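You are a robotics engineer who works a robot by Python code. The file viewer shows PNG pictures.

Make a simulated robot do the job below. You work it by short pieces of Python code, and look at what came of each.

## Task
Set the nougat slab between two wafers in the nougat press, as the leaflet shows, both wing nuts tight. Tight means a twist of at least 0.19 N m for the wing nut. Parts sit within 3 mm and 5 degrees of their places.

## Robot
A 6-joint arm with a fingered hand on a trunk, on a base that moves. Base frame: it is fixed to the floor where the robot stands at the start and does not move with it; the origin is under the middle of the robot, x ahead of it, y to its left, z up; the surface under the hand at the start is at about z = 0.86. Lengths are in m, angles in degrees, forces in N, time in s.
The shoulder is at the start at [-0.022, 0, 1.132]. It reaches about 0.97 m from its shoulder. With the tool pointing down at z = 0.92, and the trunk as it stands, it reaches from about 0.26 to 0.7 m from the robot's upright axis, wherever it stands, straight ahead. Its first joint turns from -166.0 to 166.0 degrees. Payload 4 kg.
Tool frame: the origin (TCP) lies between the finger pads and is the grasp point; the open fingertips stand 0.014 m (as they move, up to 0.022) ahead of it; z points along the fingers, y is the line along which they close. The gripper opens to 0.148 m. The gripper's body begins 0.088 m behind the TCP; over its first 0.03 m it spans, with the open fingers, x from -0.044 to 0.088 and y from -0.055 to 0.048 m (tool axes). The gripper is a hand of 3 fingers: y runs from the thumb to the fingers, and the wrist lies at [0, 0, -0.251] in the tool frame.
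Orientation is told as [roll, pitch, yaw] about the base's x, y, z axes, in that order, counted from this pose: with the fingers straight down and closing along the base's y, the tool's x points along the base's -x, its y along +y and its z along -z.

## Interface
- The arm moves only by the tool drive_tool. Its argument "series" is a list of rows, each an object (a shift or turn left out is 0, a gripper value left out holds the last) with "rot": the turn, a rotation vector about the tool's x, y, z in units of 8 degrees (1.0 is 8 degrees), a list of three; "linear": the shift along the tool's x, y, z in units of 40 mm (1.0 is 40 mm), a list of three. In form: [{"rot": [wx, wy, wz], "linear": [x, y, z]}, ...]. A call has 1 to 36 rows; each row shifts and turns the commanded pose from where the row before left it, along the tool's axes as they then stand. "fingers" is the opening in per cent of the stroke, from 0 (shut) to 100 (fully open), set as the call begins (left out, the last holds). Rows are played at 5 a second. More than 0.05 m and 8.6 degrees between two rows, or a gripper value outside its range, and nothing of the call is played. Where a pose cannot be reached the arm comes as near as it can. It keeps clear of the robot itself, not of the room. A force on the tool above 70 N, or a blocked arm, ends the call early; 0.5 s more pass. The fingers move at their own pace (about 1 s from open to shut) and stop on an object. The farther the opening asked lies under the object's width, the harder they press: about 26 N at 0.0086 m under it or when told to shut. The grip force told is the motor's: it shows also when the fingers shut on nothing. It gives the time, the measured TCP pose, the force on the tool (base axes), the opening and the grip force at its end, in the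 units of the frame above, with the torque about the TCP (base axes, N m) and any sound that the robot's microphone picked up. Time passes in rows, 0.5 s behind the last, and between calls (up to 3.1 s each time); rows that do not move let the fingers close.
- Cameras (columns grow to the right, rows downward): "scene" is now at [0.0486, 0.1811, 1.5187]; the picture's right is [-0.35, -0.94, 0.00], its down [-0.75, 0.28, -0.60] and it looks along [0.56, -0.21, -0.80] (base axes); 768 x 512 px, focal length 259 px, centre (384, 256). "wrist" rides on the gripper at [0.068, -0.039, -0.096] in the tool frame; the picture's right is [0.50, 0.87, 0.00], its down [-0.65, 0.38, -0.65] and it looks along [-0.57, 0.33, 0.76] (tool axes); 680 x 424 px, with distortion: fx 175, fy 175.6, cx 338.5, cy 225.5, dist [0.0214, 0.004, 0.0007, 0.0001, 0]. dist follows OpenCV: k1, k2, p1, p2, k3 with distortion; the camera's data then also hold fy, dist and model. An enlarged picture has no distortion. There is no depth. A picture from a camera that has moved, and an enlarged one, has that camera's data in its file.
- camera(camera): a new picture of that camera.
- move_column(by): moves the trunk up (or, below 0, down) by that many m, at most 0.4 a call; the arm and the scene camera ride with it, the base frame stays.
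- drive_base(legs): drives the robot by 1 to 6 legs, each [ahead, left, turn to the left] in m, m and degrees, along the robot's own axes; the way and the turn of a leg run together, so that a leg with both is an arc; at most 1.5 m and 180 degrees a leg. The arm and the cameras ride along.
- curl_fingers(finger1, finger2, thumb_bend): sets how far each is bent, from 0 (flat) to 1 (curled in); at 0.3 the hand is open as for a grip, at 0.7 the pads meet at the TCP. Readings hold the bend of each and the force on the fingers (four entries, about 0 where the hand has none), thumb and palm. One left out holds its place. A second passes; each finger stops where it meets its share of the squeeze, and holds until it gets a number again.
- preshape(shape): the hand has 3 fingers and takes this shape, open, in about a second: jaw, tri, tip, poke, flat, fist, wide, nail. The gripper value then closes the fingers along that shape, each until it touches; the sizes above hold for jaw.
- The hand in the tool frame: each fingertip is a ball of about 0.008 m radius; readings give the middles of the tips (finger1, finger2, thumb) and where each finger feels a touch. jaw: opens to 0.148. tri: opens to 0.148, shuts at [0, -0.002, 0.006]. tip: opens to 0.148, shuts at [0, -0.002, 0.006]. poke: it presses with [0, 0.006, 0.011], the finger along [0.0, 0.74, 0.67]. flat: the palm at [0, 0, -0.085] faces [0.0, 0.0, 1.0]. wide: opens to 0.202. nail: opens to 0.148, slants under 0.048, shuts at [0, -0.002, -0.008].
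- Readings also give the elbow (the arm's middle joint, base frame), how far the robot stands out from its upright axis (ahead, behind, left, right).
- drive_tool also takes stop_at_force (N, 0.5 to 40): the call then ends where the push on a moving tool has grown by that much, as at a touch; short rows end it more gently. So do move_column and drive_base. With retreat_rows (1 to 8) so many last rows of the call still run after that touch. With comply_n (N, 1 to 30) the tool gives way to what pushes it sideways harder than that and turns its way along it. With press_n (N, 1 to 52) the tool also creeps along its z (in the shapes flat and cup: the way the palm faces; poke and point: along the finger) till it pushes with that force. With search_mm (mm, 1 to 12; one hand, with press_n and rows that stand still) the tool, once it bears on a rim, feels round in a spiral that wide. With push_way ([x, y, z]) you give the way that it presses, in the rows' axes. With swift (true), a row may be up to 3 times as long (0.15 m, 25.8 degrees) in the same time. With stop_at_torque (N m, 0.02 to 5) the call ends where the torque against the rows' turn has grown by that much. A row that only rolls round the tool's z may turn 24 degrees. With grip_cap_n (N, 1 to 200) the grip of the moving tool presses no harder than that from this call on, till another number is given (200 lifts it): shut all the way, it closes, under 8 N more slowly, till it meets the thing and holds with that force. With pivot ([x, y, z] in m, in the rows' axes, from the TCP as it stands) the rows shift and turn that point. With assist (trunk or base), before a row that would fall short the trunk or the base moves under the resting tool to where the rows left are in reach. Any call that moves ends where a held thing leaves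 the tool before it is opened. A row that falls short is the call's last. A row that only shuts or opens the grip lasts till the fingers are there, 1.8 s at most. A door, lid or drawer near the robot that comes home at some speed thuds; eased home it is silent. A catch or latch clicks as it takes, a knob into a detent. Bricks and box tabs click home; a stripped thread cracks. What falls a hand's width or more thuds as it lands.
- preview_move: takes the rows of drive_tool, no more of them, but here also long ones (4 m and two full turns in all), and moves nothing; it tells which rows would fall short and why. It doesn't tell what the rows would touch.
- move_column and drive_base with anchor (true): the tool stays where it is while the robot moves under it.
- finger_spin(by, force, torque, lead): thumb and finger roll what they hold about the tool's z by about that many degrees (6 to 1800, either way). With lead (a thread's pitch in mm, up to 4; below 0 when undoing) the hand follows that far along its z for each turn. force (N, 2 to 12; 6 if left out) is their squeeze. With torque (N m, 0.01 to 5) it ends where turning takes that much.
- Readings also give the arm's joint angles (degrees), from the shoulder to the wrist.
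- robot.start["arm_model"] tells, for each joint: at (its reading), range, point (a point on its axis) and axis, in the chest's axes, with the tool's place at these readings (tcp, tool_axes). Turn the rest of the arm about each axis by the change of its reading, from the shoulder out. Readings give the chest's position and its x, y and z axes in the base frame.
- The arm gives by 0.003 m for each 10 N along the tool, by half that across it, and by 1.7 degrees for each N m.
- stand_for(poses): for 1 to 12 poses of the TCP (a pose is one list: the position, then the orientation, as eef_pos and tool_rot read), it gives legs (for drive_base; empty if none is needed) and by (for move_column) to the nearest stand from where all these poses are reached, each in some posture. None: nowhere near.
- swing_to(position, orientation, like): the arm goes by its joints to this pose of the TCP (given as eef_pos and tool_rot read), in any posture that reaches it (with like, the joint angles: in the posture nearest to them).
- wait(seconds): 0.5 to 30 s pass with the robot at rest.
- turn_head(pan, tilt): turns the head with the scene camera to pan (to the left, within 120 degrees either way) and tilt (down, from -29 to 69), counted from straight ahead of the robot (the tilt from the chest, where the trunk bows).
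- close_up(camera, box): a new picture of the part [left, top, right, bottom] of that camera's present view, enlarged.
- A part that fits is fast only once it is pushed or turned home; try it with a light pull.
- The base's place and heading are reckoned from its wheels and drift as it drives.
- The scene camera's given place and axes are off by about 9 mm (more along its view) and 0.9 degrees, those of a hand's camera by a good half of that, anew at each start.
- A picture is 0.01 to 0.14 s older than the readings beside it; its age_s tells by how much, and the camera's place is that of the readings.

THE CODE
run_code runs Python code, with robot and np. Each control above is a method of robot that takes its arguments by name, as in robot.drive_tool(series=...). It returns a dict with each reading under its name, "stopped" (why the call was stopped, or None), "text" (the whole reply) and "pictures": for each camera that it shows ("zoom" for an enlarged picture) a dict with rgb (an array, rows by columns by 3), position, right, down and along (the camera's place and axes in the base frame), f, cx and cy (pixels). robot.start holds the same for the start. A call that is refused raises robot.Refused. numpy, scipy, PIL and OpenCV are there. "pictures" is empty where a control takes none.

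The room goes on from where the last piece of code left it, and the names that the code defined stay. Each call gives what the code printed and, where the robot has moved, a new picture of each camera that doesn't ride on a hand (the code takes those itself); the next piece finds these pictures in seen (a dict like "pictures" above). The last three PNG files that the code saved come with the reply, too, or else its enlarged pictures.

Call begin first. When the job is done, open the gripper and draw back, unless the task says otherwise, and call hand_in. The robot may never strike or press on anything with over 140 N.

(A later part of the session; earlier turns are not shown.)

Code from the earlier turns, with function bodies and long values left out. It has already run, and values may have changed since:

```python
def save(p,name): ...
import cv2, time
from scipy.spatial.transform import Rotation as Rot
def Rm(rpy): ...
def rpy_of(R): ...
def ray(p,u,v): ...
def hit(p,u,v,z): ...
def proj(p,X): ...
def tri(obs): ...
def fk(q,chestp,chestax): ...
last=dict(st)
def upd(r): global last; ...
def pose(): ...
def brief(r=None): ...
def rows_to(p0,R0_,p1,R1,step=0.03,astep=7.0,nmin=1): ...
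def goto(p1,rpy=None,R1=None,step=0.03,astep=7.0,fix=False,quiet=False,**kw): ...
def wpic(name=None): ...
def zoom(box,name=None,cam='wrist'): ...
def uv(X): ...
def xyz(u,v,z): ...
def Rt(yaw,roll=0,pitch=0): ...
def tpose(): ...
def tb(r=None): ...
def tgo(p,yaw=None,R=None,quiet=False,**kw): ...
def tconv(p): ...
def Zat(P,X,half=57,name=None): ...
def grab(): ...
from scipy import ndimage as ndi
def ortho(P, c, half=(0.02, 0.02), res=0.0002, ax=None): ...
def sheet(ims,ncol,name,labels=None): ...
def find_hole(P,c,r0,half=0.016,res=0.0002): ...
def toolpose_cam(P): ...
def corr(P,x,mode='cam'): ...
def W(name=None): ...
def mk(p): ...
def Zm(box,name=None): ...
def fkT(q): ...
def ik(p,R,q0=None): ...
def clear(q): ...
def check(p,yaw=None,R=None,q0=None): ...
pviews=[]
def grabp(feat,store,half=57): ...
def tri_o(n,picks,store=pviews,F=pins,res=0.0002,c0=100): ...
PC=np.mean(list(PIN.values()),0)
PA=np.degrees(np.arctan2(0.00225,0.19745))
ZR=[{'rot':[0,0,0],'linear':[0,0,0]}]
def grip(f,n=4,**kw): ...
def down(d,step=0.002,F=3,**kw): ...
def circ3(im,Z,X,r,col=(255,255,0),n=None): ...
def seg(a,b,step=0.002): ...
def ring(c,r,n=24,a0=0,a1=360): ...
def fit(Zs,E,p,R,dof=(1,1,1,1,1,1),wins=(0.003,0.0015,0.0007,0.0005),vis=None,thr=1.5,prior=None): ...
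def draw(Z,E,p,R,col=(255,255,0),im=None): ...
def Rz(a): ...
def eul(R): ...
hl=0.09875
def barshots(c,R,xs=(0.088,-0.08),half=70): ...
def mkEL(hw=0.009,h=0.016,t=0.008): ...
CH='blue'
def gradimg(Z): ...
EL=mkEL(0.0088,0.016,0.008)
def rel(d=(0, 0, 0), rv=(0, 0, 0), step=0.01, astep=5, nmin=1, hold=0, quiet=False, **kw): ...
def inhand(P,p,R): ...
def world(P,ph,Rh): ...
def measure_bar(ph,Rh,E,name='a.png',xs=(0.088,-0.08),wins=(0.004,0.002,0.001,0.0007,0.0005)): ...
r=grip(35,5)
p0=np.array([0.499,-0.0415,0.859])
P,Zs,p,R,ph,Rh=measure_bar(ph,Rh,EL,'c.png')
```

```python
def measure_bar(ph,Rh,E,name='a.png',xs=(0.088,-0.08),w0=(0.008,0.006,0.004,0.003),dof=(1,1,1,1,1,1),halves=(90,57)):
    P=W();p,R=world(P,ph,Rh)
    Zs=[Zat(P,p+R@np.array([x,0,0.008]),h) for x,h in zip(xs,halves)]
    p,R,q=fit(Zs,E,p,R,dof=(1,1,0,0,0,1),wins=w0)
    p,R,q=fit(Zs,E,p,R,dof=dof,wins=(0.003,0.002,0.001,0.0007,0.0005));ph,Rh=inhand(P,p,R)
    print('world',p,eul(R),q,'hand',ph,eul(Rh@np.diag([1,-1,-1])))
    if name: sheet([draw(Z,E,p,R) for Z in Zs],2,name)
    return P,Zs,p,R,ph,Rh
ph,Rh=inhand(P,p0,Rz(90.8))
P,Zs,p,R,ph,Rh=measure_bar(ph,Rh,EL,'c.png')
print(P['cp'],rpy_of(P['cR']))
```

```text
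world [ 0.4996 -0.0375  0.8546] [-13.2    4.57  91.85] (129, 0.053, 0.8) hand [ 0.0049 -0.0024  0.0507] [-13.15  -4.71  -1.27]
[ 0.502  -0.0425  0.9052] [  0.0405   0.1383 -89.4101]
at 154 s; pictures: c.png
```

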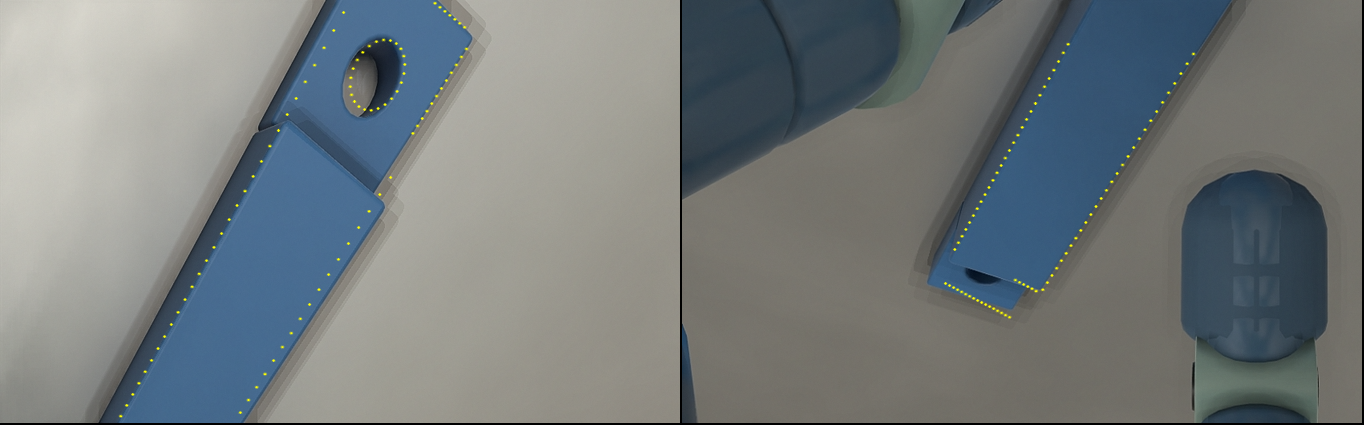

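```python
def gradimg(Z):
    key='_g'+CH
    if key not in Z:
        f=Z['rgb'].astype(np.float32)
        if CH=='blue': f=np.repeat((f[...,2]-f[...,0])[...,None],3,2)/1.7
        elif CH=='yellow': f=np.repeat((f[...,0]-f[...,2])[...,None],3,2)/1.7
        elif CH=='bmask': f=np.repeat(np.clip((f[...,2]-f[...,0])/(f[...,2]+f[...,0]+10),0.02,0.14)[...,None],3,2)*400
        f=ndi.gaussian_filter(f,(0.8,0.8,0));Z[key]=(ndi.sobel(f,1)/8,ndi.sobel(f,0)/8)
    return Z[key]
def fit_bar(Zs,E,p,R,nring=24,w0=(0.008,0.006,0.004),dof=(1,1,1,1,1,1)):
    global CH
    CH='bmask'
    p,R,q=fit(Zs,E[nring:],p,R,dof=(1,1,0,0,0,1),wins=w0,thr=4)
    p,R,q=fit(Zs,E[nring:],p,R,dof=dof,wins=(0.003,0.002,0.001),thr=4)
    CH='blue'
    return fit(Zs,E,p,R,dof=dof,wins=(0.0007,0.0005,0.0004))
def measure_bar(ph,Rh,E,name='a.png',xs=(0.088,-0.08),halves=(90,57),**kw):
    P=W();p,R=world(P,ph,Rh)
    Zs=[Zat(P,p+R@np.array([x,0,0.008]),h) for x,h in zip(xs,halves)]
    p,R,q=fit_bar(Zs,E,p,R,**kw);ph,Rh=inhand(P,p,R)
    print('world',p,eul(R),q,'hand',ph,eul(Rh@np.diag([1,-1,-1])))
    if name: sheet([draw(Z,E,p,R) for Z in Zs],2,name)
    return P,Zs,p,R,ph,Rh
ph,Rh=inhand(P,p0,Rz(90.8))
P,Zs,p,R,ph,Rh=measure_bar(ph,Rh,EL,'c.png')
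```

```text
world [ 0.4957 -0.0413  0.859 ] [-0.25  0.15 92.68] (161, 0.028, 0.99) hand [ 0.0012 -0.0063  0.0462] [-0.21 -0.29 -2.09]
at 154 s; pictures: c.png
```

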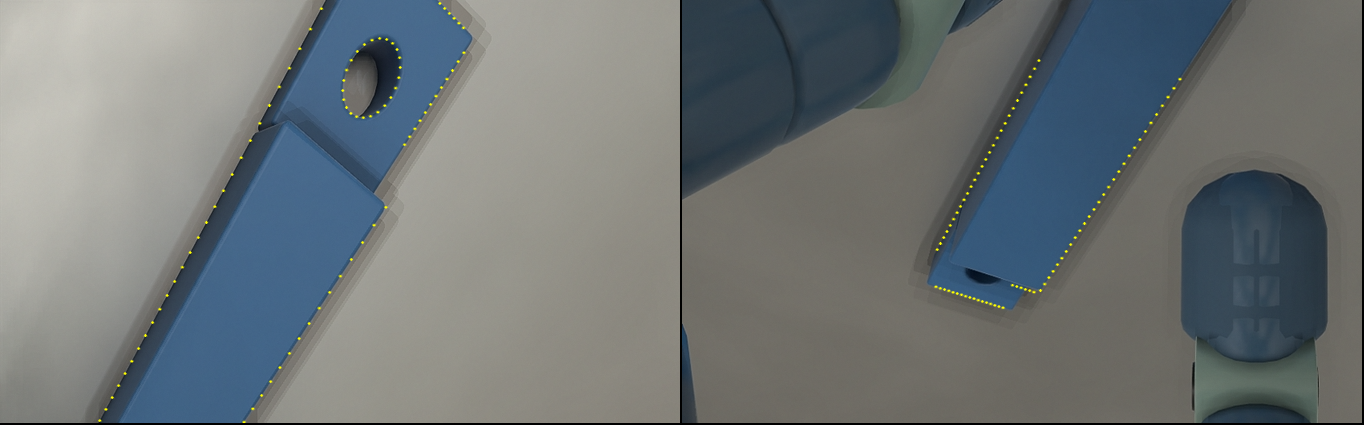

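```python
def align(P,p,R,off,z=None,**kw):
    # move the tool so that the flat object at (p,R) comes to tool xy = off, tool x along object x, tool vertical
    yaw=np.degrees(np.arctan2(R[1,0],R[0,0]))-180;R1=Rt(yaw)
    tgt=p-R1@np.array([off[0],off[1],0]);d=tgt-P['cp'];d[2]=0 if z is None else z-P['cp'][2]
    rv=np.degrees(Rot.from_matrix(R1@P['cR'].T).as_rotvec())
    return rel(d,rv,**kw)
align(P,p,R,(-0.003,-0.0057),z=0.885,step=0.007)
r=rel((0,0,-0.012),step=0.0015,stop_at_force=2.5)
rel((0,0,0.001))
for f in [24,21,19,17,15]:
    r=grip(f,4,grip_cap_n=12);print(f,r['width'],r['finger_force'],r['finger forces'],r['fingertips'],r.get('touch'))
    if r['finger_force']>5: break
P=W('a.png')
```

```text
t 154.7 uvz [ 0.4999 -0.0379  0.8855] rpy [  0.   -0.2 -87. ] F [ 0.4  0.3 -0.3] T [-0.03 -0.05 -0.01] w 0.0519 ff 0.0 j7 -36.2 stop None 
t 156.7 uvz [ 0.5013 -0.0379  0.8751] rpy [  0.   -0.1 -87.1] F [-0.2 -0.7  1.6] T [ 0.05 -0.02  0.05] w 0.0518 ff 0.1 j7 -36.2 stop None 
t 157.0 uvz [ 0.5012 -0.0378  0.8751] rpy [  0.   -0.1 -87.1] F [0.6 0.4 1.5] T [ 0.01 -0.03 -0.04] w 0.0516 ff 0.1 j7 -36.3 stop None 
24 0.0346 0.0 [2.0, 1.5, 0.0, 0.1, 0.2, 0.0] [[0.0221, 0.0128, 0.006], [-0.0211, 0.0122, 0.0061], [-0.0004, -0.0274, 0.0059]] [[0.0229, 0.0112, 0.0146], [-0.0208, 0.0131, 0.0162], None]
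21 0.0289 1.1 [0.2, 0.3, 0.0, 0.0, 1.5, 0.0] [[0.018, 0.0106, 0.0047], [-0.0182, 0.0112, 0.0065], [0.0001, -0.022, 0.0059]] [None, None, [0.0017, -0.0213, 0.0117]]
19 0.0268 0.0 [0.2, 0.7, 0.0, 0.0, 2.8, 0.0] [[0.0194, 0.0108, 0.0063], [-0.0191, 0.0107, 0.0056], [0.0001, -0.022, 0.0059]] [None, [-0.018, 0.0091, 0.0132], [0.0013, -0.0211, 0.0129]]
17 0.0264 4.1 [1.6, 2.0, 0.0, 0.1, 5.6, 0.0] [[0.016, 0.0099, 0.0051], [-0.0148, 0.0106, 0.0042], [0.0008, -0.0208, 0.0059]] [[0.0158, 0.003, 0.0046], [-0.0149, 0.0032, 0.0058], [-0.0002, -0.0168, 0.0088]]
15 0.0245 7.6 [3.8, 4.6, 0.1, 0.0, 9.8, 0.0] [[0.01, 0.0086, 0.0023], [-0.0096, 0.0095, 0.003], [-0.0001, -0.0204, 0.0052]] [[0.01, 0.0031, 0.0031], [-0.0087, 0.0031, 0.0041], [0.0002, -0.0163, 0.0067]]
at 164 s; pictures: scene, a.png
```

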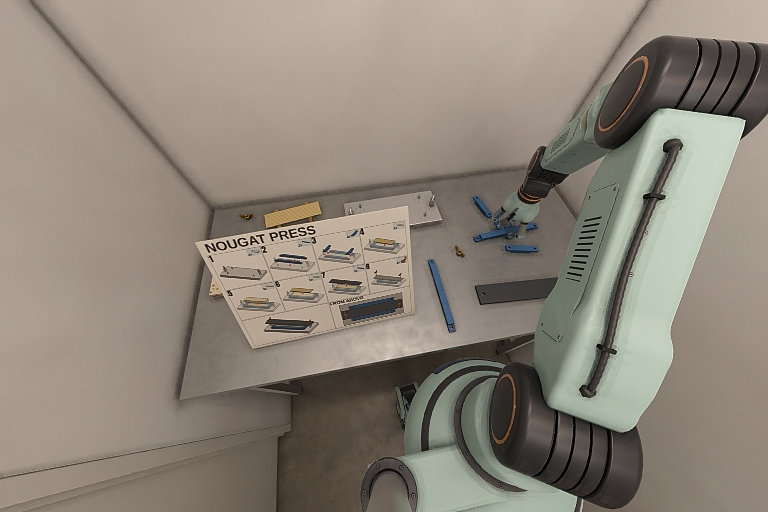

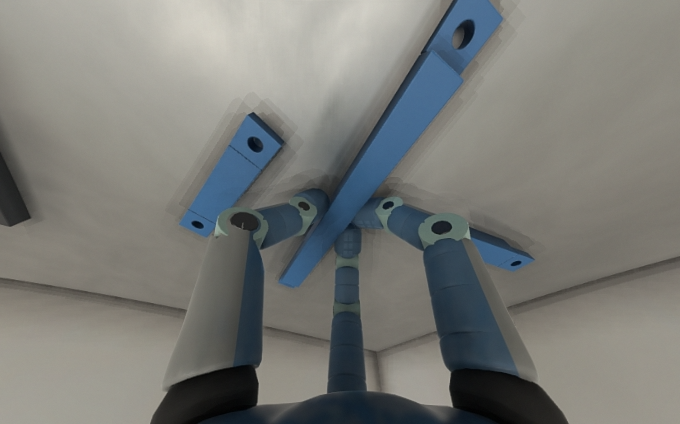

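```python
ph=np.array([-0.003,-0.005,0.015]);Rh=np.diag([1.,-1,-1])
P,Zs,p,R,ph,Rh=measure_bar(ph,Rh,EL,'a.png')
rel((0,0,0.012),step=0.003,hold=3)
P,Zs,p,R,ph,Rh=measure_bar(ph,Rh,EL,'b.png');print(last['fingertips'],last['mean force'],last['finger forces'])
```

```text
world [ 0.4959 -0.0406  0.8602] [-3.79  0.2  93.25] (149, 0.029, 0.97) hand [-0.0027 -0.0053  0.0148] [-3.89  0.01 -0.31]
t 165.6 uvz [ 0.5021 -0.0366  0.8858] rpy [  0.   -0.2 -87.1] F [-0.5 -0.4 -0.9] T [-0.04  0.01 -0.05] w 0.024 ff 5.0 j7 -36.1 stop None 
world [ 0.4949 -0.0397  0.8707] [-3.6   0.58 92.74] (151, 0.025, 0.98) hand [-0.003  -0.0055  0.0152] [-3.57 -0.44  0.24]
[[0.0096, 0.0087, 0.0033], [-0.0105, 0.0097, 0.0029], [0.0004, -0.0212, 0.0066]] [-0.41, -0.24, -0.54] [2.5, 2.6, 0.1, 0.0, 5.0, 0.0]
at 166 s; pictures: scene, a.png, b.png
```

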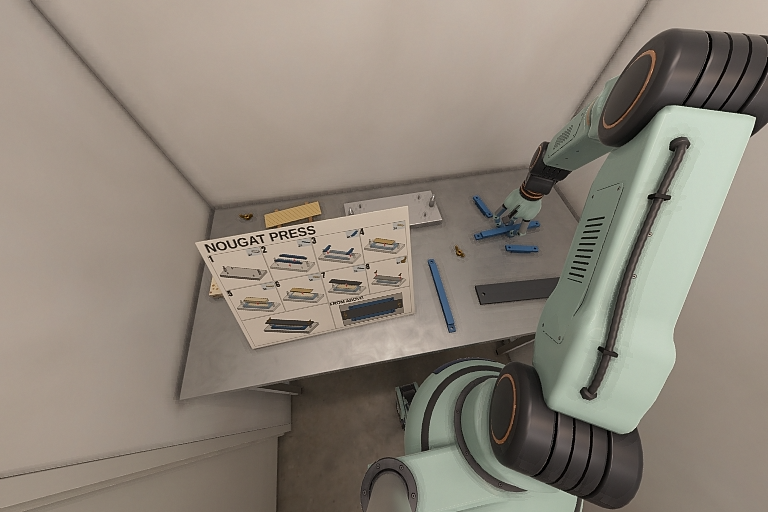

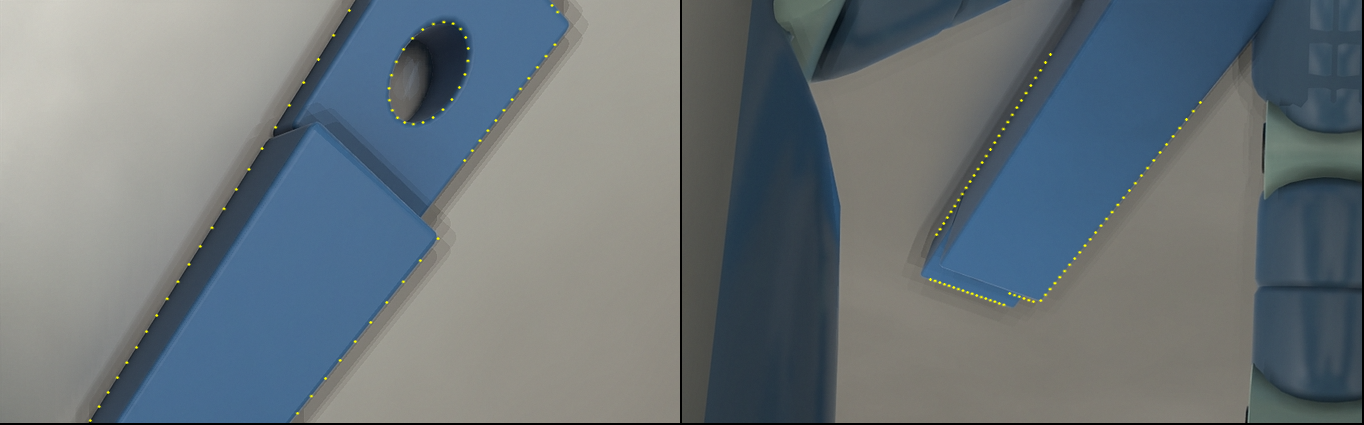

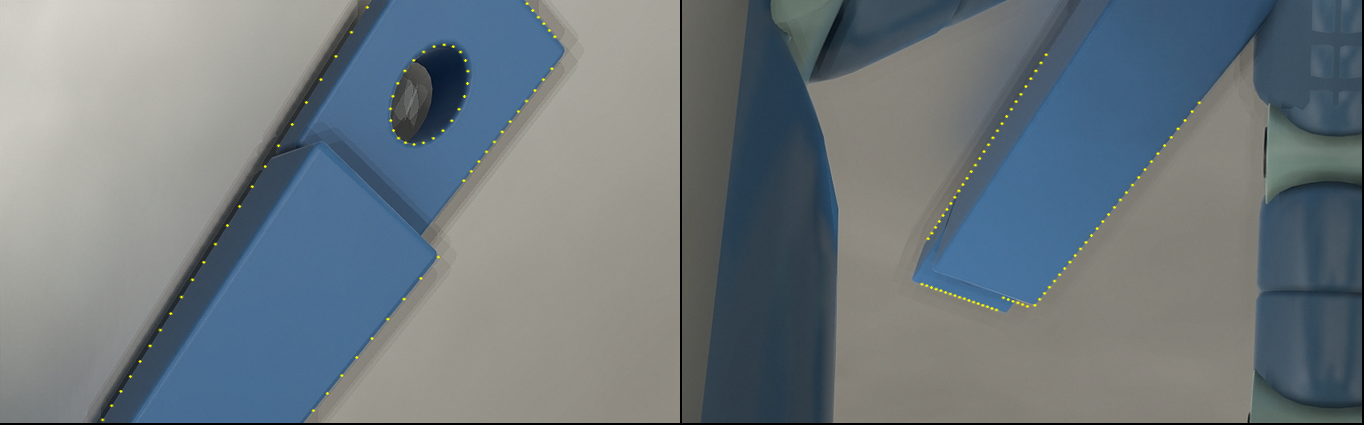

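```python
# press frame: x along +v (long axis), y = -u, origin centre of the base's top
HP=0.03785;HS=0.1315;RP=0.003;RS=0.0075;ZS=0.030
def cyl(cx,cy,r,z0,z1,cam,foot=None,n=10):
    d=np.array([cam[0]-cx,cam[1]-cy]);D=np.linalg.norm(d);a=np.arctan2(d[1],d[0]);out=[]
    if D>2.5*r:
        b=np.arccos(r/D)
        for s in (1,-1):
            x,y=cx+r*np.cos(a+s*b),cy+r*np.sin(a+s*b);out.append(np.c_[np.full(n,x),np.full(n,y),np.linspace(z0,z1,n),np.tile([0,0,1.],(n,1))])
    if foot is not None: out.append(ring((cx,cy,foot),r,12,np.degrees(a)-70,np.degrees(a)+75))
    return np.vstack(out) if out else np.zeros((0,6))
def pressE(cam,p,R,which,zlo=0.0):
    c=R.T@(cam-p);out=[]
    for w in which:
        if w[0]=='p':
            x=hl*(1 if w[1]=='L' else -1);y=HP*(1 if w[2]=='N' else -1)
            out.append(cyl(x,y,RP,zlo+0.001,0.012,c,foot=0 if zlo==0 else None))
        else:
            x=HS*(1 if w[1]=='L' else -1)
            out.append(cyl(x,0,RS,0.003,0.027,c,foot=0,n=14))
    return np.vstack(out)
def press_pt(w,z=0.008):
    if w[0]=='p': return np.array([hl*(1 if w[1]=='L' else -1),HP*(1 if w[2]=='N' else -1),z])
    return np.array([HS*(1 if w[1]=='L' else -1),0,z+0.01])
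PP=np.array([PC[0],PC[1],0.8831]);PR=Rz(90+PA)
CH='rgb'
for RP,RS in [(0.003,0.0075),(0.0029,0.0078),(0.0031,0.008)]:
  for i,(P,zs) in enumerate(pviews):
    Zs=[]
    for n,Z in zs.items():
        Z=dict(Z);C=np.stack([Z['right'],Z['down'],Z['along']],1)
        Z['position']=Z['position']+Z['cR']@[0,0,0.0012];Zs.append(Z)
    E=pressE(Zs[0]['position'],PP,PR,list(zs))
    p,R,q=fit(Zs,E,PP,PR,dof=(1,1,1,0,0,1),wins=(0.002,0.001,0.0007,0.0005));print(RP,RS,i,p,eul(R),q)
    if i==1: sheet([draw(Z,E,p,R) for Z in Zs],3,'a.png')
```

```text
0.003 0.0075 0 [0.6312 0.3004 0.8831] [ 0.    0.   90.58] (432, 0.107, 0.74)
0.003 0.0075 1 [0.6323 0.3001 0.8831] [ 0.    0.   90.61] (408, 0.128, 0.69)
0.003 0.0075 2 [0.6316 0.3    0.8841] [ 0.    0.   91.16] (154, 0.127, 0.65)
0.003 0.0075 3 [0.632  0.3    0.8832] [ 0.   0.  90.5] (205, 0.075, 0.81)
0.003 0.0075 4 [0.6312 0.2997 0.8827] [ 0.    0.   90.41] (254, 0.09, 0.75)
0.003 0.0075 5 [0.6318 0.3006 0.8828] [ 0.   0.  90.6] (274, 0.157, 0.67)
0.0029 0.0078 0 [0.631  0.3004 0.8832] [ 0.    0.   90.56] (469, 0.082, 0.93)
0.0029 0.0078 1 [0.6323 0.3002 0.8831] [ 0.    0.   90.63] (410, 0.092, 0.95)
0.0029 0.0078 2 [0.6326 0.2997 0.8839] [ 0.    0.   90.63] (184, 0.09, 0.9)
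0.0029 0.0078 3 [0.6321 0.3    0.8831] [ 0.    0.   90.54] (214, 0.078, 0.87)
0.0029 0.0078 4 [0.6309 0.2997 0.8824] [ 0.    0.   90.57] (285, 0.131, 0.84)
0.0029 0.0078 5 [0.6317 0.3007 0.8831] [ 0.    0.   90.58] (303, 0.097, 0.9)
0.0031 0.008 0 [0.6311 0.3003 0.8835] [ 0.    0.   90.61] (468, 0.092, 0.92)
0.0031 0.008 1 [0.6323 0.3003 0.8834] [ 0.    0.   90.59] (409, 0.084, 0.94)
0.0031 0.008 2 [0.6326 0.2995 0.8841] [ 0.    0.   90.64] (183, 0.064, 0.9)
0.0031 0.008 3 [0.6321 0.2999 0.8835] [ 0.    0.   90.51] (214, 0.085, 0.86)
0.0031 0.008 4 [0.6308 0.2997 0.8826] [ 0.   0.  90.6] (282, 0.106, 0.82)
0.0031 0.008 5 [0.6317 0.3007 0.8834] [ 0.    0.   90.54] (307, 0.086, 0.91)
at 166 s; pictures: none, as the robot has not moved
```

```python
RP=0.003;RS=0.008;PR=Rz(90.58);PP=np.array([0.6317,0.3001,0.8831])
def tool_for(pw,Rw,ph,Rh):
    R=Rw@Rh.T;return pw-R@ph,R
def measure_press(P,which,name=None,dof=(1,1,1,0,0,1),zlo={},vis=None):
    global CH
    CH='rgb';Zs=[];Es=[]
    for w in which: Zs.append(Zat(P,PP+PR@press_pt(w),57 if np.linalg.norm(PP+PR@press_pt(w)-P['position'])>0.16 else 80))
    E=np.vstack([pressE(P['position'],PP,PR,[w],zlo.get(w,0.0)) for w in which])
    p,R,q=fit(Zs,E,PP,PR,dof=dof,wins=(0.0025,0.0015,0.001,0.0007,0.0005),vis=vis);print('press',p,eul(R),q)
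    if name: sheet([cv2.resize(draw(Z,E,p,R),None,fx=0.7,fy=0.7,interpolation=cv2.INTER_AREA) for Z in Zs],3,name)
    return p,R
def notblue(Z,X):
    if '_nb' not in Z:
        f=Z['rgb'].astype(np.float32);m=((f[...,2]-f[...,0])>8)|((f[...,1]-f[...,0])>8);Z['_nb']=~ndi.binary_dilation(ndi.binary_opening(m,iterations=2),iterations=5)
    a=proj(Z,X);H,Wd=Z['_nb'].shape
    return Z['_nb'][np.clip(a[:,1],0,H-1).astype(int),np.clip(a[:,0],0,Wd-1).astype(int)]
tgt=np.array([0,-HP,0.0])
rel((0,0,0.085),step=0.015)
tp,tR=tool_for(PP+PR@(tgt+[0,0,0.07]),PR,ph,Rh)
tgo([0.6,0.05,tp[2]],R=tR,step=0.02);tgo(tp,R=tR,step=0.02)
tp,tR=tool_for(PP+PR@(tgt+[0,0,0.023]),PR,ph,Rh)
tgo(tp,R=tR,step=0.01);upd(robot.wait(seconds=0.6))
P,Zs,p,R,ph,Rh=measure_bar(ph,Rh,EL,'a.png');save(P,'c.png')
pp,pR=measure_press(P,['pLF','pRF','pRN','sR','pLN','sL'],'b.png',vis=notblue)
print('bar in press',pR.T@(p-pp)-tgt,eul(pR.T@R))
```

```text
t 167.3 uvz [ 0.5002 -0.0378  0.9698] rpy [  0.   -0.2 -87.1] F [ 0.  -0.1 -0.6] T [-0.03  0.01  0.03] w 0.0244 ff 6.1 j7 -35.7 stop None 
t 169.2 uvz [0.5994 0.0528 0.9699] rpy [ -3.6   0.4 -88.8] F [ 0.1  0.8 -1.2] T [-0.   -0.04 -0.04] w 0.0238 ff 4.4 j7 -19.3 stop None 
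t 172.5 uvz [0.6784 0.3032 0.9689] rpy [ -3.6   0.6 -89.6] F [-0.  -0.2 -0.8] T [ 0.03 -0.01 -0.02] w 0.0214 ff 0.4 j7 5.0 stop None 
t 174.0 uvz [0.6756 0.3011 0.9207] rpy [ -3.7   0.5 -89.1] F [ 0.4 -0.3 -0.6] T [-0.04 -0.01 -0.03] w 0.0223 ff 0.7 j7 4.8 stop None 
world [0.6689 0.2985 0.9012] [ 4.48 -2.85 90.1 ] (151, 0.039, 0.97) hand [-0.0025 -0.0056  0.0185] [0.89 2.36 0.62]
press [ 0.7891  0.5835 -2.6213] [0.   0.   0.97] (243, 2.296, 0.19)
bar in press [-0.1251 -0.245   3.5226] [ 4.48 -2.85 89.13]
at 175 s; pictures: scene, a.png, c.png, b.png
```

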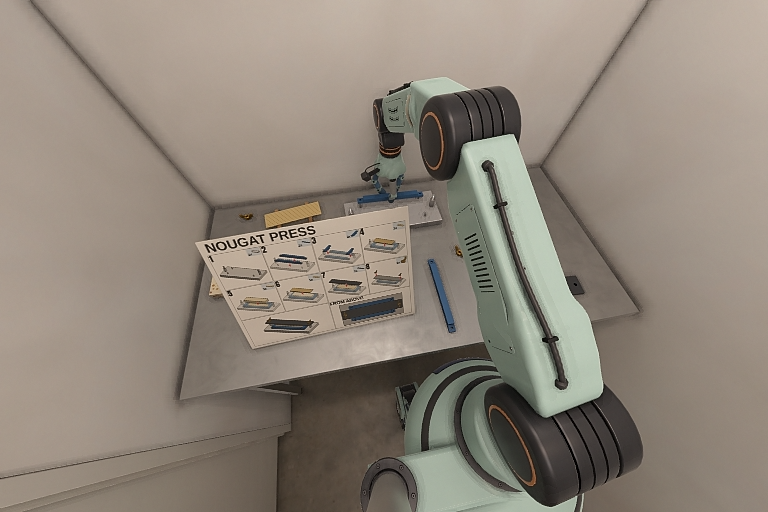

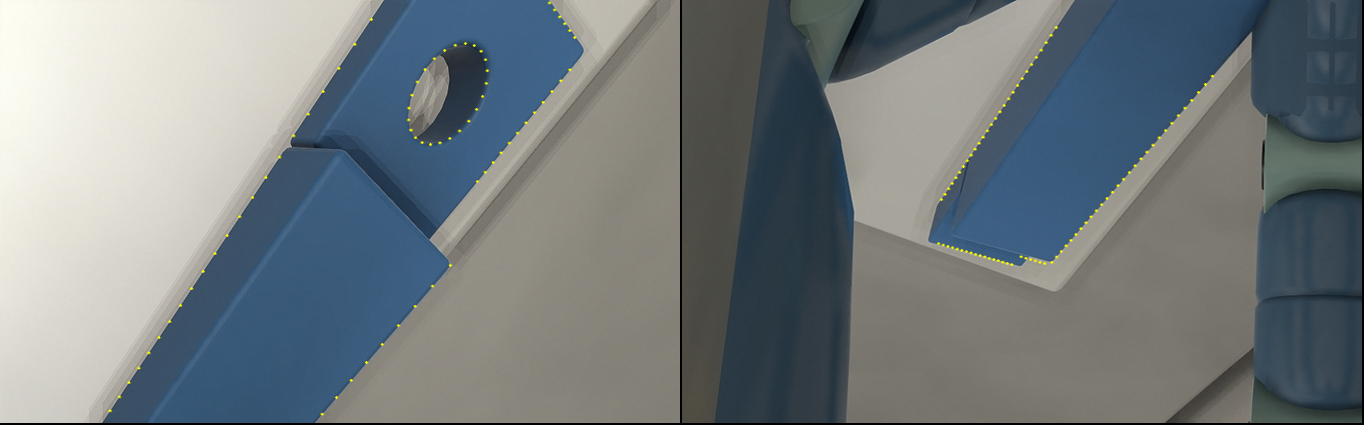

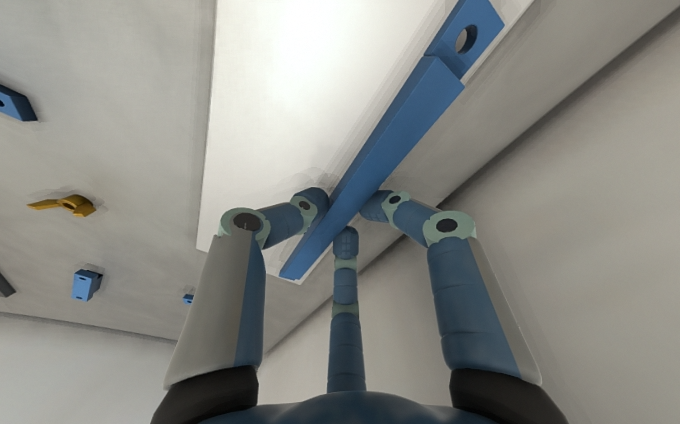

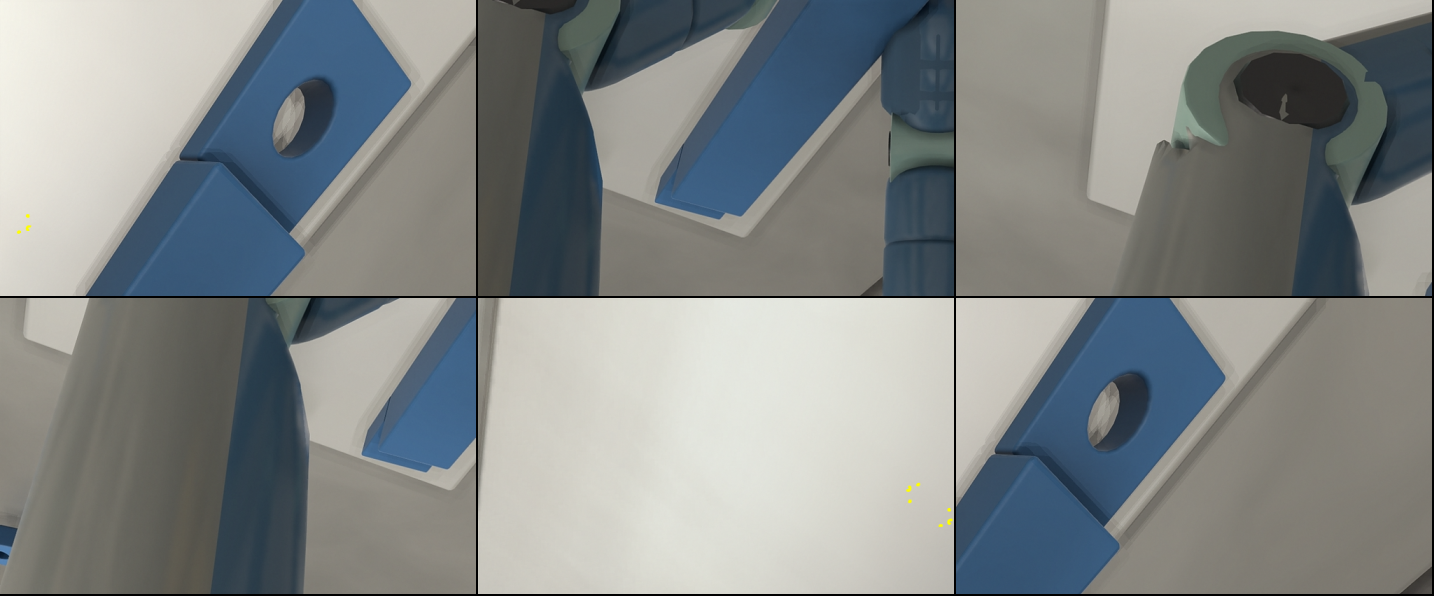

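```python
P,Zs,p,R,ph,Rh=measure_bar(ph,Rh,EL,'a.png');save(P,'c.png')
r=robot.camera(camera='wrist');print(r['text'])
print('bar in press',PR.T@(p-PP)-tgt,eul(PR.T@R))
for sx in (1,-1): print(PR.T@(p+R@[sx*hl,0,0]-PP)-[sx*hl,-HP,0])
Pq=pviews[1][0]
Pq=dict(Pq);Pq['position']=Pq['position']+Pq['cR']@[0,0,0.0012]
for a in [(498,83),(329,268),(258,244)]: print(PR.T@(hit(Pq,*a,0.8831)-[0.6323,0.3002,0.8831]))
```

```text
world [0.6688 0.2985 0.9012] [ 4.51 -2.85 90.1 ] (152, 0.029, 0.98) hand [-0.0025 -0.0056  0.0185] [0.93 2.36 0.61]
taken
bar in press [-0.0019  0.0007  0.0181] [ 4.51 -2.85 -0.48]
[-0.0021 -0.0001  0.023 ]
[-0.0018  0.0015  0.0132]
[ 0.1486 -0.0632  0.    ]
[-0.1463 -0.0628  0.    ]
[-0.1469  0.0627  0.    ]
at 175 s; pictures: a.png, c.png
```

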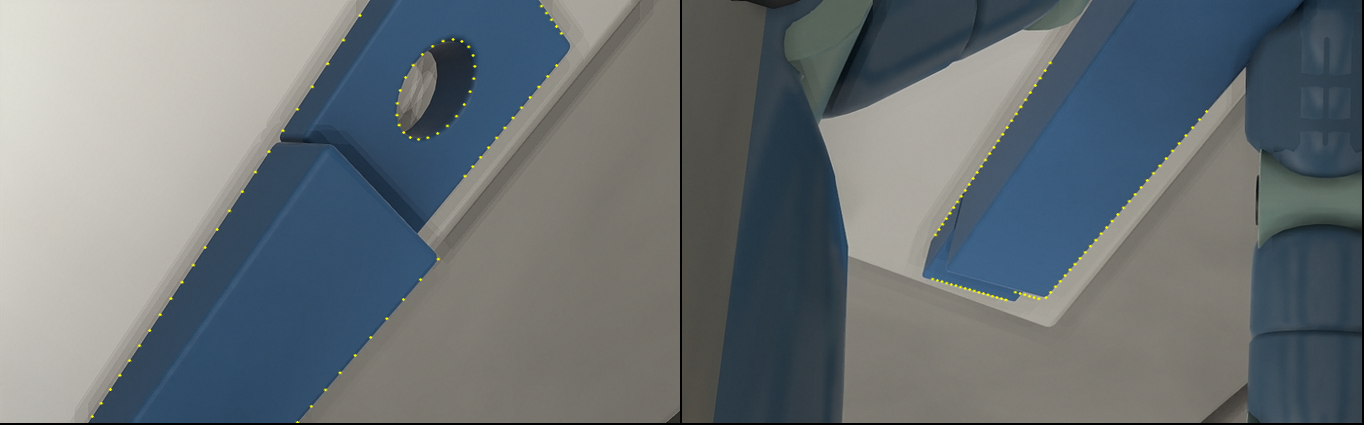

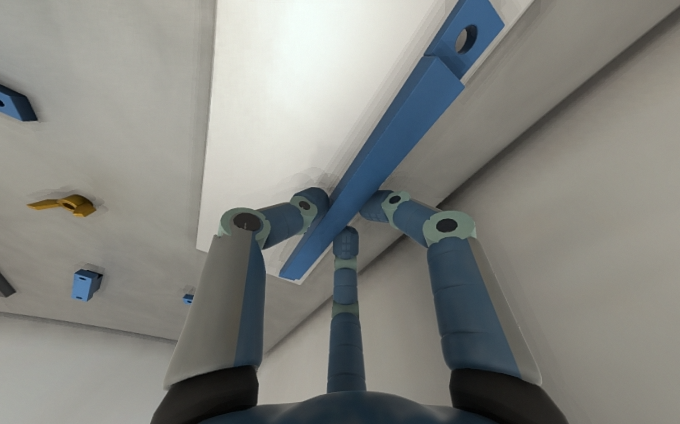

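```python
CH='rgb'
BX,BY=0.1475,0.063
def edgeE(k,bx,by):
    return dict(F=seg((-bx,-by,0),(bx,-by,0)),N=seg((-bx,by,0),(bx,by,0)),R=seg((-bx,-by,0),(-bx,by,0)),L=seg((bx,-by,0),(bx,by,0)))[k]
for i,(Pv,zs) in enumerate(pviews):
    Zv=[]
    for n,Z in zs.items():
        Z=dict(Z);Z['position']=Z['position']+Z['cR']@[0,0,0.0012];Zv.append(Z)
    E=pressE(Zv[0]['position'],PP,PR,list(zs))
    p_,R_,q=fit(Zv,E,PP,PR,dof=(1,1,1,0,0,1),wins=(0.002,0.001,0.0007,0.0005))
    out={}
    for k in 'FNRL':
        try:
            p2,_,q=fit(Zv,edgeE(k,BX,BY),p_,R_,dof=(1,0,0,0,0,0) if k in 'FN' else (0,1,0,0,0,0),wins=(0.002,0.001,0.0005),vis=notblue)
            d=R_.T@(p2-p_);out[k]=(round(1000*dict(F=BY-d[1],N=BY+d[1],R=BX-d[0],L=BX+d[0])[k],2),q[0],q[2])
        except Exception as e: pass
    print(i,(R_.T@(Zv[0]['position']-p_)).round(3),out)
```

```text
0 [-0.12   0.097  0.189] {'F': (np.float64(63.54), 175, 1.0), 'N': (np.float64(64.19), 66, 0.98), 'R': (np.float64(149.17), 73, 1.0), 'L': (np.float64(147.95), 130, 0.95)}
1 [0.091 0.054 0.189] {'F': (np.float64(63.9), 133, 1.0), 'N': (np.float64(63.43), 90, 1.0), 'R': (np.float64(147.99), 157, 0.97), 'L': (np.float64(148.51), 33, 0.85)}
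2 [-0.01   0.031  0.18 ] {'F': (np.float64(63.83), 64, 1.0), 'N': (np.float64(63.25), 54, 1.0), 'R': (np.float64(148.27), 101, 0.93)}
3 [-0.062 -0.052  0.179] {'N': (np.float64(63.11), 112, 0.98), 'R': (np.float64(147.87), 73, 0.93), 'L': (np.float64(148.09), 34, 1.0)}
4 [ 0.109 -0.052  0.179] {'F': (np.float64(63.27), 35, 1.0), 'N': (np.float64(63.69), 127, 0.75), 'R': (np.float64(148.04), 44, 0.82), 'L': (np.float64(147.69), 79, 0.92)}
5 [0.081 0.107 0.188] {'F': (np.float64(63.6), 114, 1.0), 'N': (np.float64(63.76), 88, 0.57), 'R': (np.float64(148.06), 82, 0.98), 'L': (np.float64(148.91), 114, 0.87)}
at 175 s; pictures: none, as the robot has not moved
```

```python
BX,BY=0.148,0.0635
EB=np.vstack([edgeE(k,BX,BY) for k in 'FNRL'])
def measure_base(P,pts,name=None,dof=(1,1,1,0,0,1),extra=None,half=80,E=None,p0=None,R0_=None,wins=(0.003,0.002,0.001,0.0007,0.0005)):
    global CH
    p0=PP if p0 is None else p0;R0_=PR if R0_ is None else R0_
    CH='rgb';Zs=[Zat(P,p0+R0_@np.array(x),half) for x in pts]
    E=EB if E is None else E
    if extra: E=np.vstack([E,pressE(P['position'],p0,R0_,extra)])
    p,R,q=fit(Zs,E,p0,R0_,dof=dof,wins=wins,vis=notblue,thr=3);print('press',p,eul(R),q)
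    if name: sheet([cv2.resize(draw(Z,E,p,R),None,fx=0.7,fy=0.7,interpolation=cv2.INTER_AREA) for Z in Zs],3,name)
    return p,R
pts=[(0.11,-BY,0),(0.06,-BY,0),(-BX,-0.04,0),(-0.1,BY,0),(0.0,BY,0),(0.04,BY,0)]
for dof in [(1,1,1,0,0,1),(1,1,1,1,1,1)]:
    pp,pR=measure_base(P,pts,'b.png',dof=dof)
    print('bar in press',pR.T@(p-pp)-tgt,eul(pR.T@R))
    for sx in (1,-1): print(pR.T@(p+R@[sx*hl,0,0]-pp)-[sx*hl,-HP,0])
```

```text
press [0.6317 0.3009 0.882 ] [ 0.    0.   90.67] (178, 0.051, 0.98)
bar in press [-0.0028  0.0007  0.0192] [ 4.51 -2.85 -0.56]
[-0.0029 -0.0003  0.0241]
[-0.0026  0.0017  0.0143]
press [0.6316 0.3022 0.8822] [-0.06  0.25 90.54] (194, 0.065, 0.86)
bar in press [-0.0041  0.0006  0.019 ] [ 4.57 -3.1  -0.44]
[-0.0042 -0.0002  0.0243]
[-0.0039  0.0013  0.0136]
at 175 s; pictures: b.png
```

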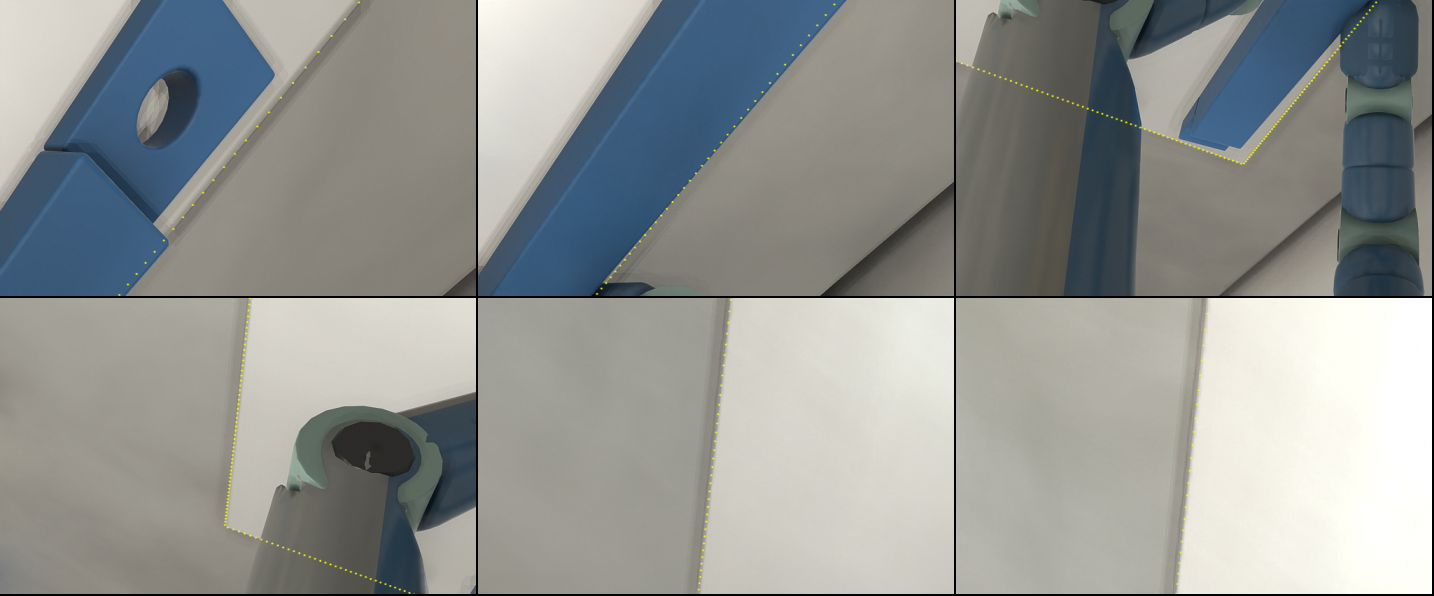

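```python
def correct(P,p,R,pw,Rw,**kw):
    # object now at (p,R); bring it to (pw,Rw)
    dR=Rw@R.T;tp=pw+dR@(P['cp']-p)
    return rel(tp-P['cp'],np.degrees(Rot.from_matrix(dR).as_rotvec()),**kw)
def report(p,R,pp,pR,tgt,ends):
    print('in press',(1000*(pR.T@(p-pp)-tgt[0])).round(1),eul(tgt[1].T@pR.T@R),[(1000*(pR.T@(p+R@e-pp)-tgt[0]-tgt[1]@e)).round(1) for e in np.array(ends)])
TG=(tgt,np.eye(3));ENDS=[(hl,0,0),(-hl,0,0)]
pp=np.array([0.6317,0.3005,0.8826]);pR=Rz(90.62)
correct(P,p,R,pp+pR@(tgt+[0,0,0.0185]),pR,nmin=2,hold=1)
P,Zs,p,R,ph,Rh=measure_bar(ph,Rh,EL,'a.png')
pp,pR=measure_base(P,pts)
report(p,R,pp,pR,TG,ENDS);report(p,R,PP,PR,TG,ENDS)
```

```text
t 175.5 uvz [0.6747 0.3056 0.9211] rpy [  0.9  -2.1 -88.7] F [ 0.1 -0.3 -0.4] T [ 0.   -0.01  0.04] w 0.0223 ff 1.2 j7 8.2 stop None 
world [0.6692 0.3015 0.902 ] [ 0.86 -0.25 90.44] (152, 0.037, 0.98) hand [-0.0026 -0.0058  0.0185] [1.76 2.4  0.82]
press [0.6314 0.3005 0.8826] [ 0.    0.   90.31] (143, 0.119, 0.81)
in press [ 0.8  0.  19.4] [ 0.86 -0.25  0.12] [array([ 0.8,  0.2, 19.8]), array([ 0.8, -0.2, 18.9])]
in press [ 1.   0.4 18.9] [ 0.86 -0.25 -0.14] [array([ 1. ,  0.1, 19.3]), array([ 1. ,  0.6, 18.4])]
at 175 s; pictures: scene, a.png
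```

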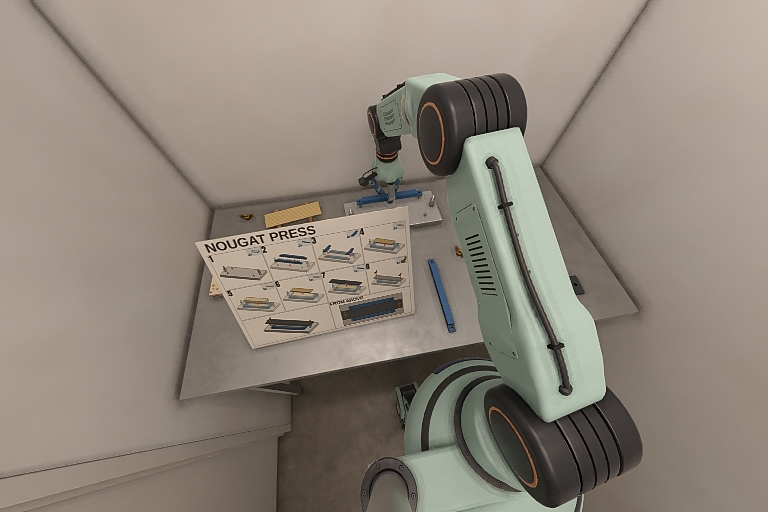

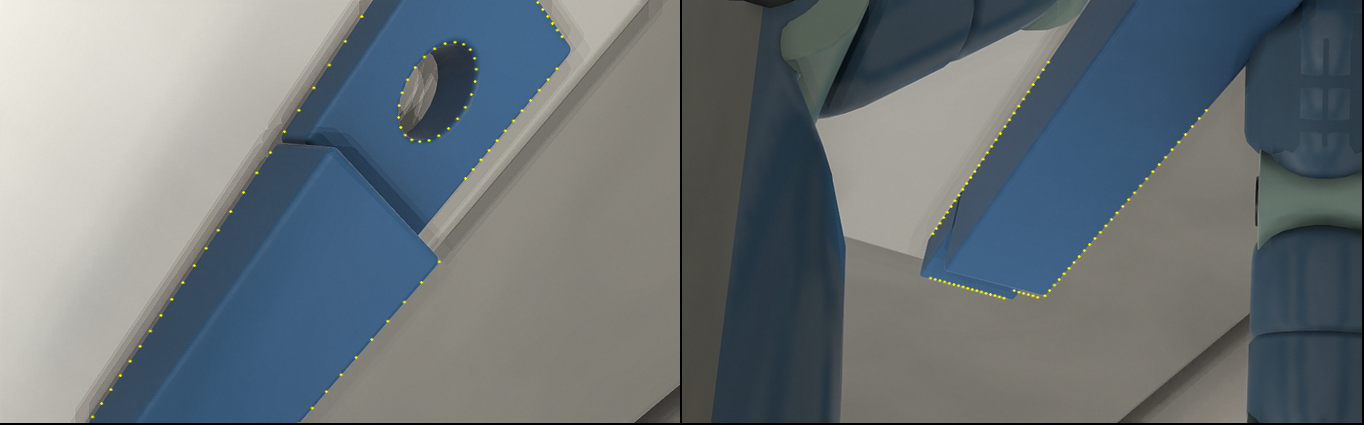

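```python
rel((0,-0.0007,-0.009),step=0.002,hold=1)
P,Zs,p,R,ph,Rh=measure_bar(ph,Rh,EL,'a.png');report(p,R,PP,PR,TG,ENDS)
```

```text
t 177.1 uvz [0.676  0.3042 0.9119] rpy [  0.8  -2.1 -88.7] F [-0.5 -0.8 -1. ] T [-0.01 -0.02 -0.02] w 0.0218 ff 1.1 j7 8.1 stop None 
world [0.671  0.3    0.8933] [-0.19 -0.3  90.59] (151, 0.028, 0.97) hand [-0.0025 -0.0056  0.0184] [0.62 2.53 0.7 ]
in press [-0.5 -1.4 10.2] [-0.19 -0.3   0.01] [array([-0.5, -1.4, 10.8]), array([-0.5, -1.4,  9.7])]
at 177 s; pictures: scene, a.png
```

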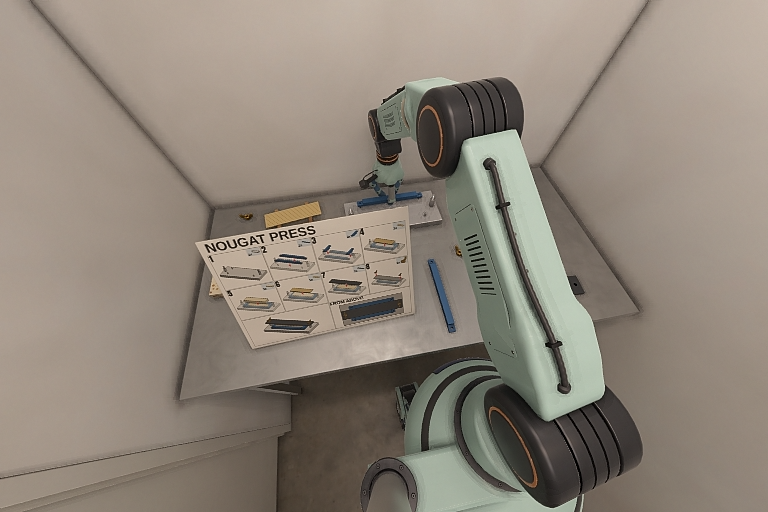

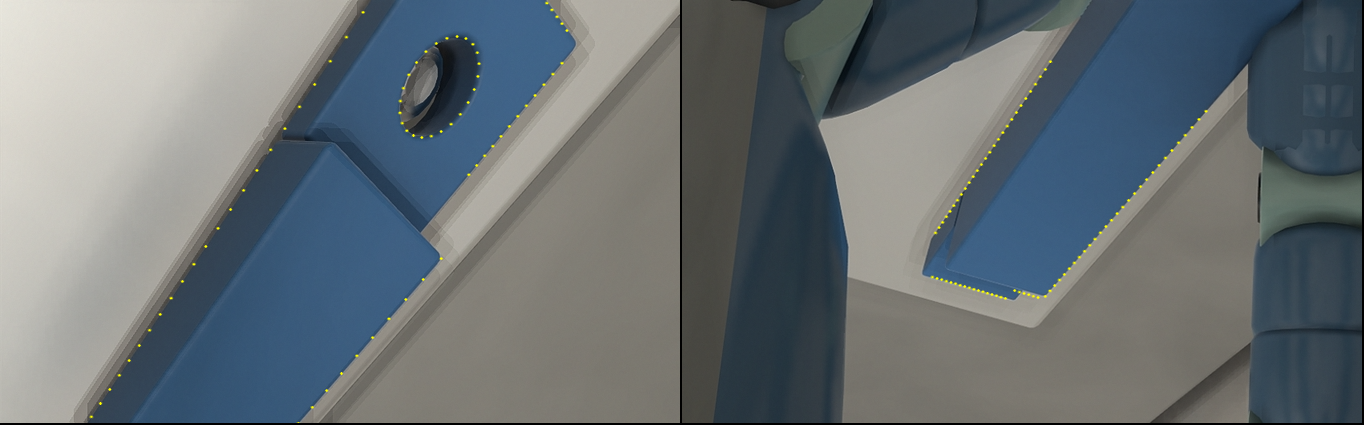

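```python
rel((0,0,-0.0115),step=0.002,stop_at_force=3)
grip(35,4)
rel((0,0,0.045),step=0.01,hold=2)
P=W('a.png')
ph,Rh=inhand(P,PP+PR@tgt,PR)
P,Zs,p,R,ph,Rh=measure_bar(ph,Rh,EL,'b.png');report(p,R,PP,PR,TG,ENDS)
```

```text
t 178.8 uvz [0.6747 0.3043 0.9009] rpy [  0.8  -2.1 -88.7] F [-1.1 -0.2  0.8] T [-0.02 -0.01  0.02] w 0.0224 ff 0.7 j7 8.2 stop None 
t 182.0 uvz [0.6736 0.3053 0.9455] rpy [  0.8  -2.1 -88.7] F [0.3 0.4 0.9] T [-0.04  0.02  0.01] w 0.053 ff 0.1 j7 8.0 stop None 
world [0.6707 0.2994 0.882 ] [-0.73  0.01 90.64] (166, 0.026, 0.97) hand [-0.0019 -0.0056  0.0627] [0.2  2.21 0.64]
in press [-1.1 -1.1 -1.1] [-0.73  0.01  0.06] [array([-1.1, -1. , -1.1]), array([-1.1, -1.2, -1.1])]
at 182 s; pictures: scene, a.png, b.png
```

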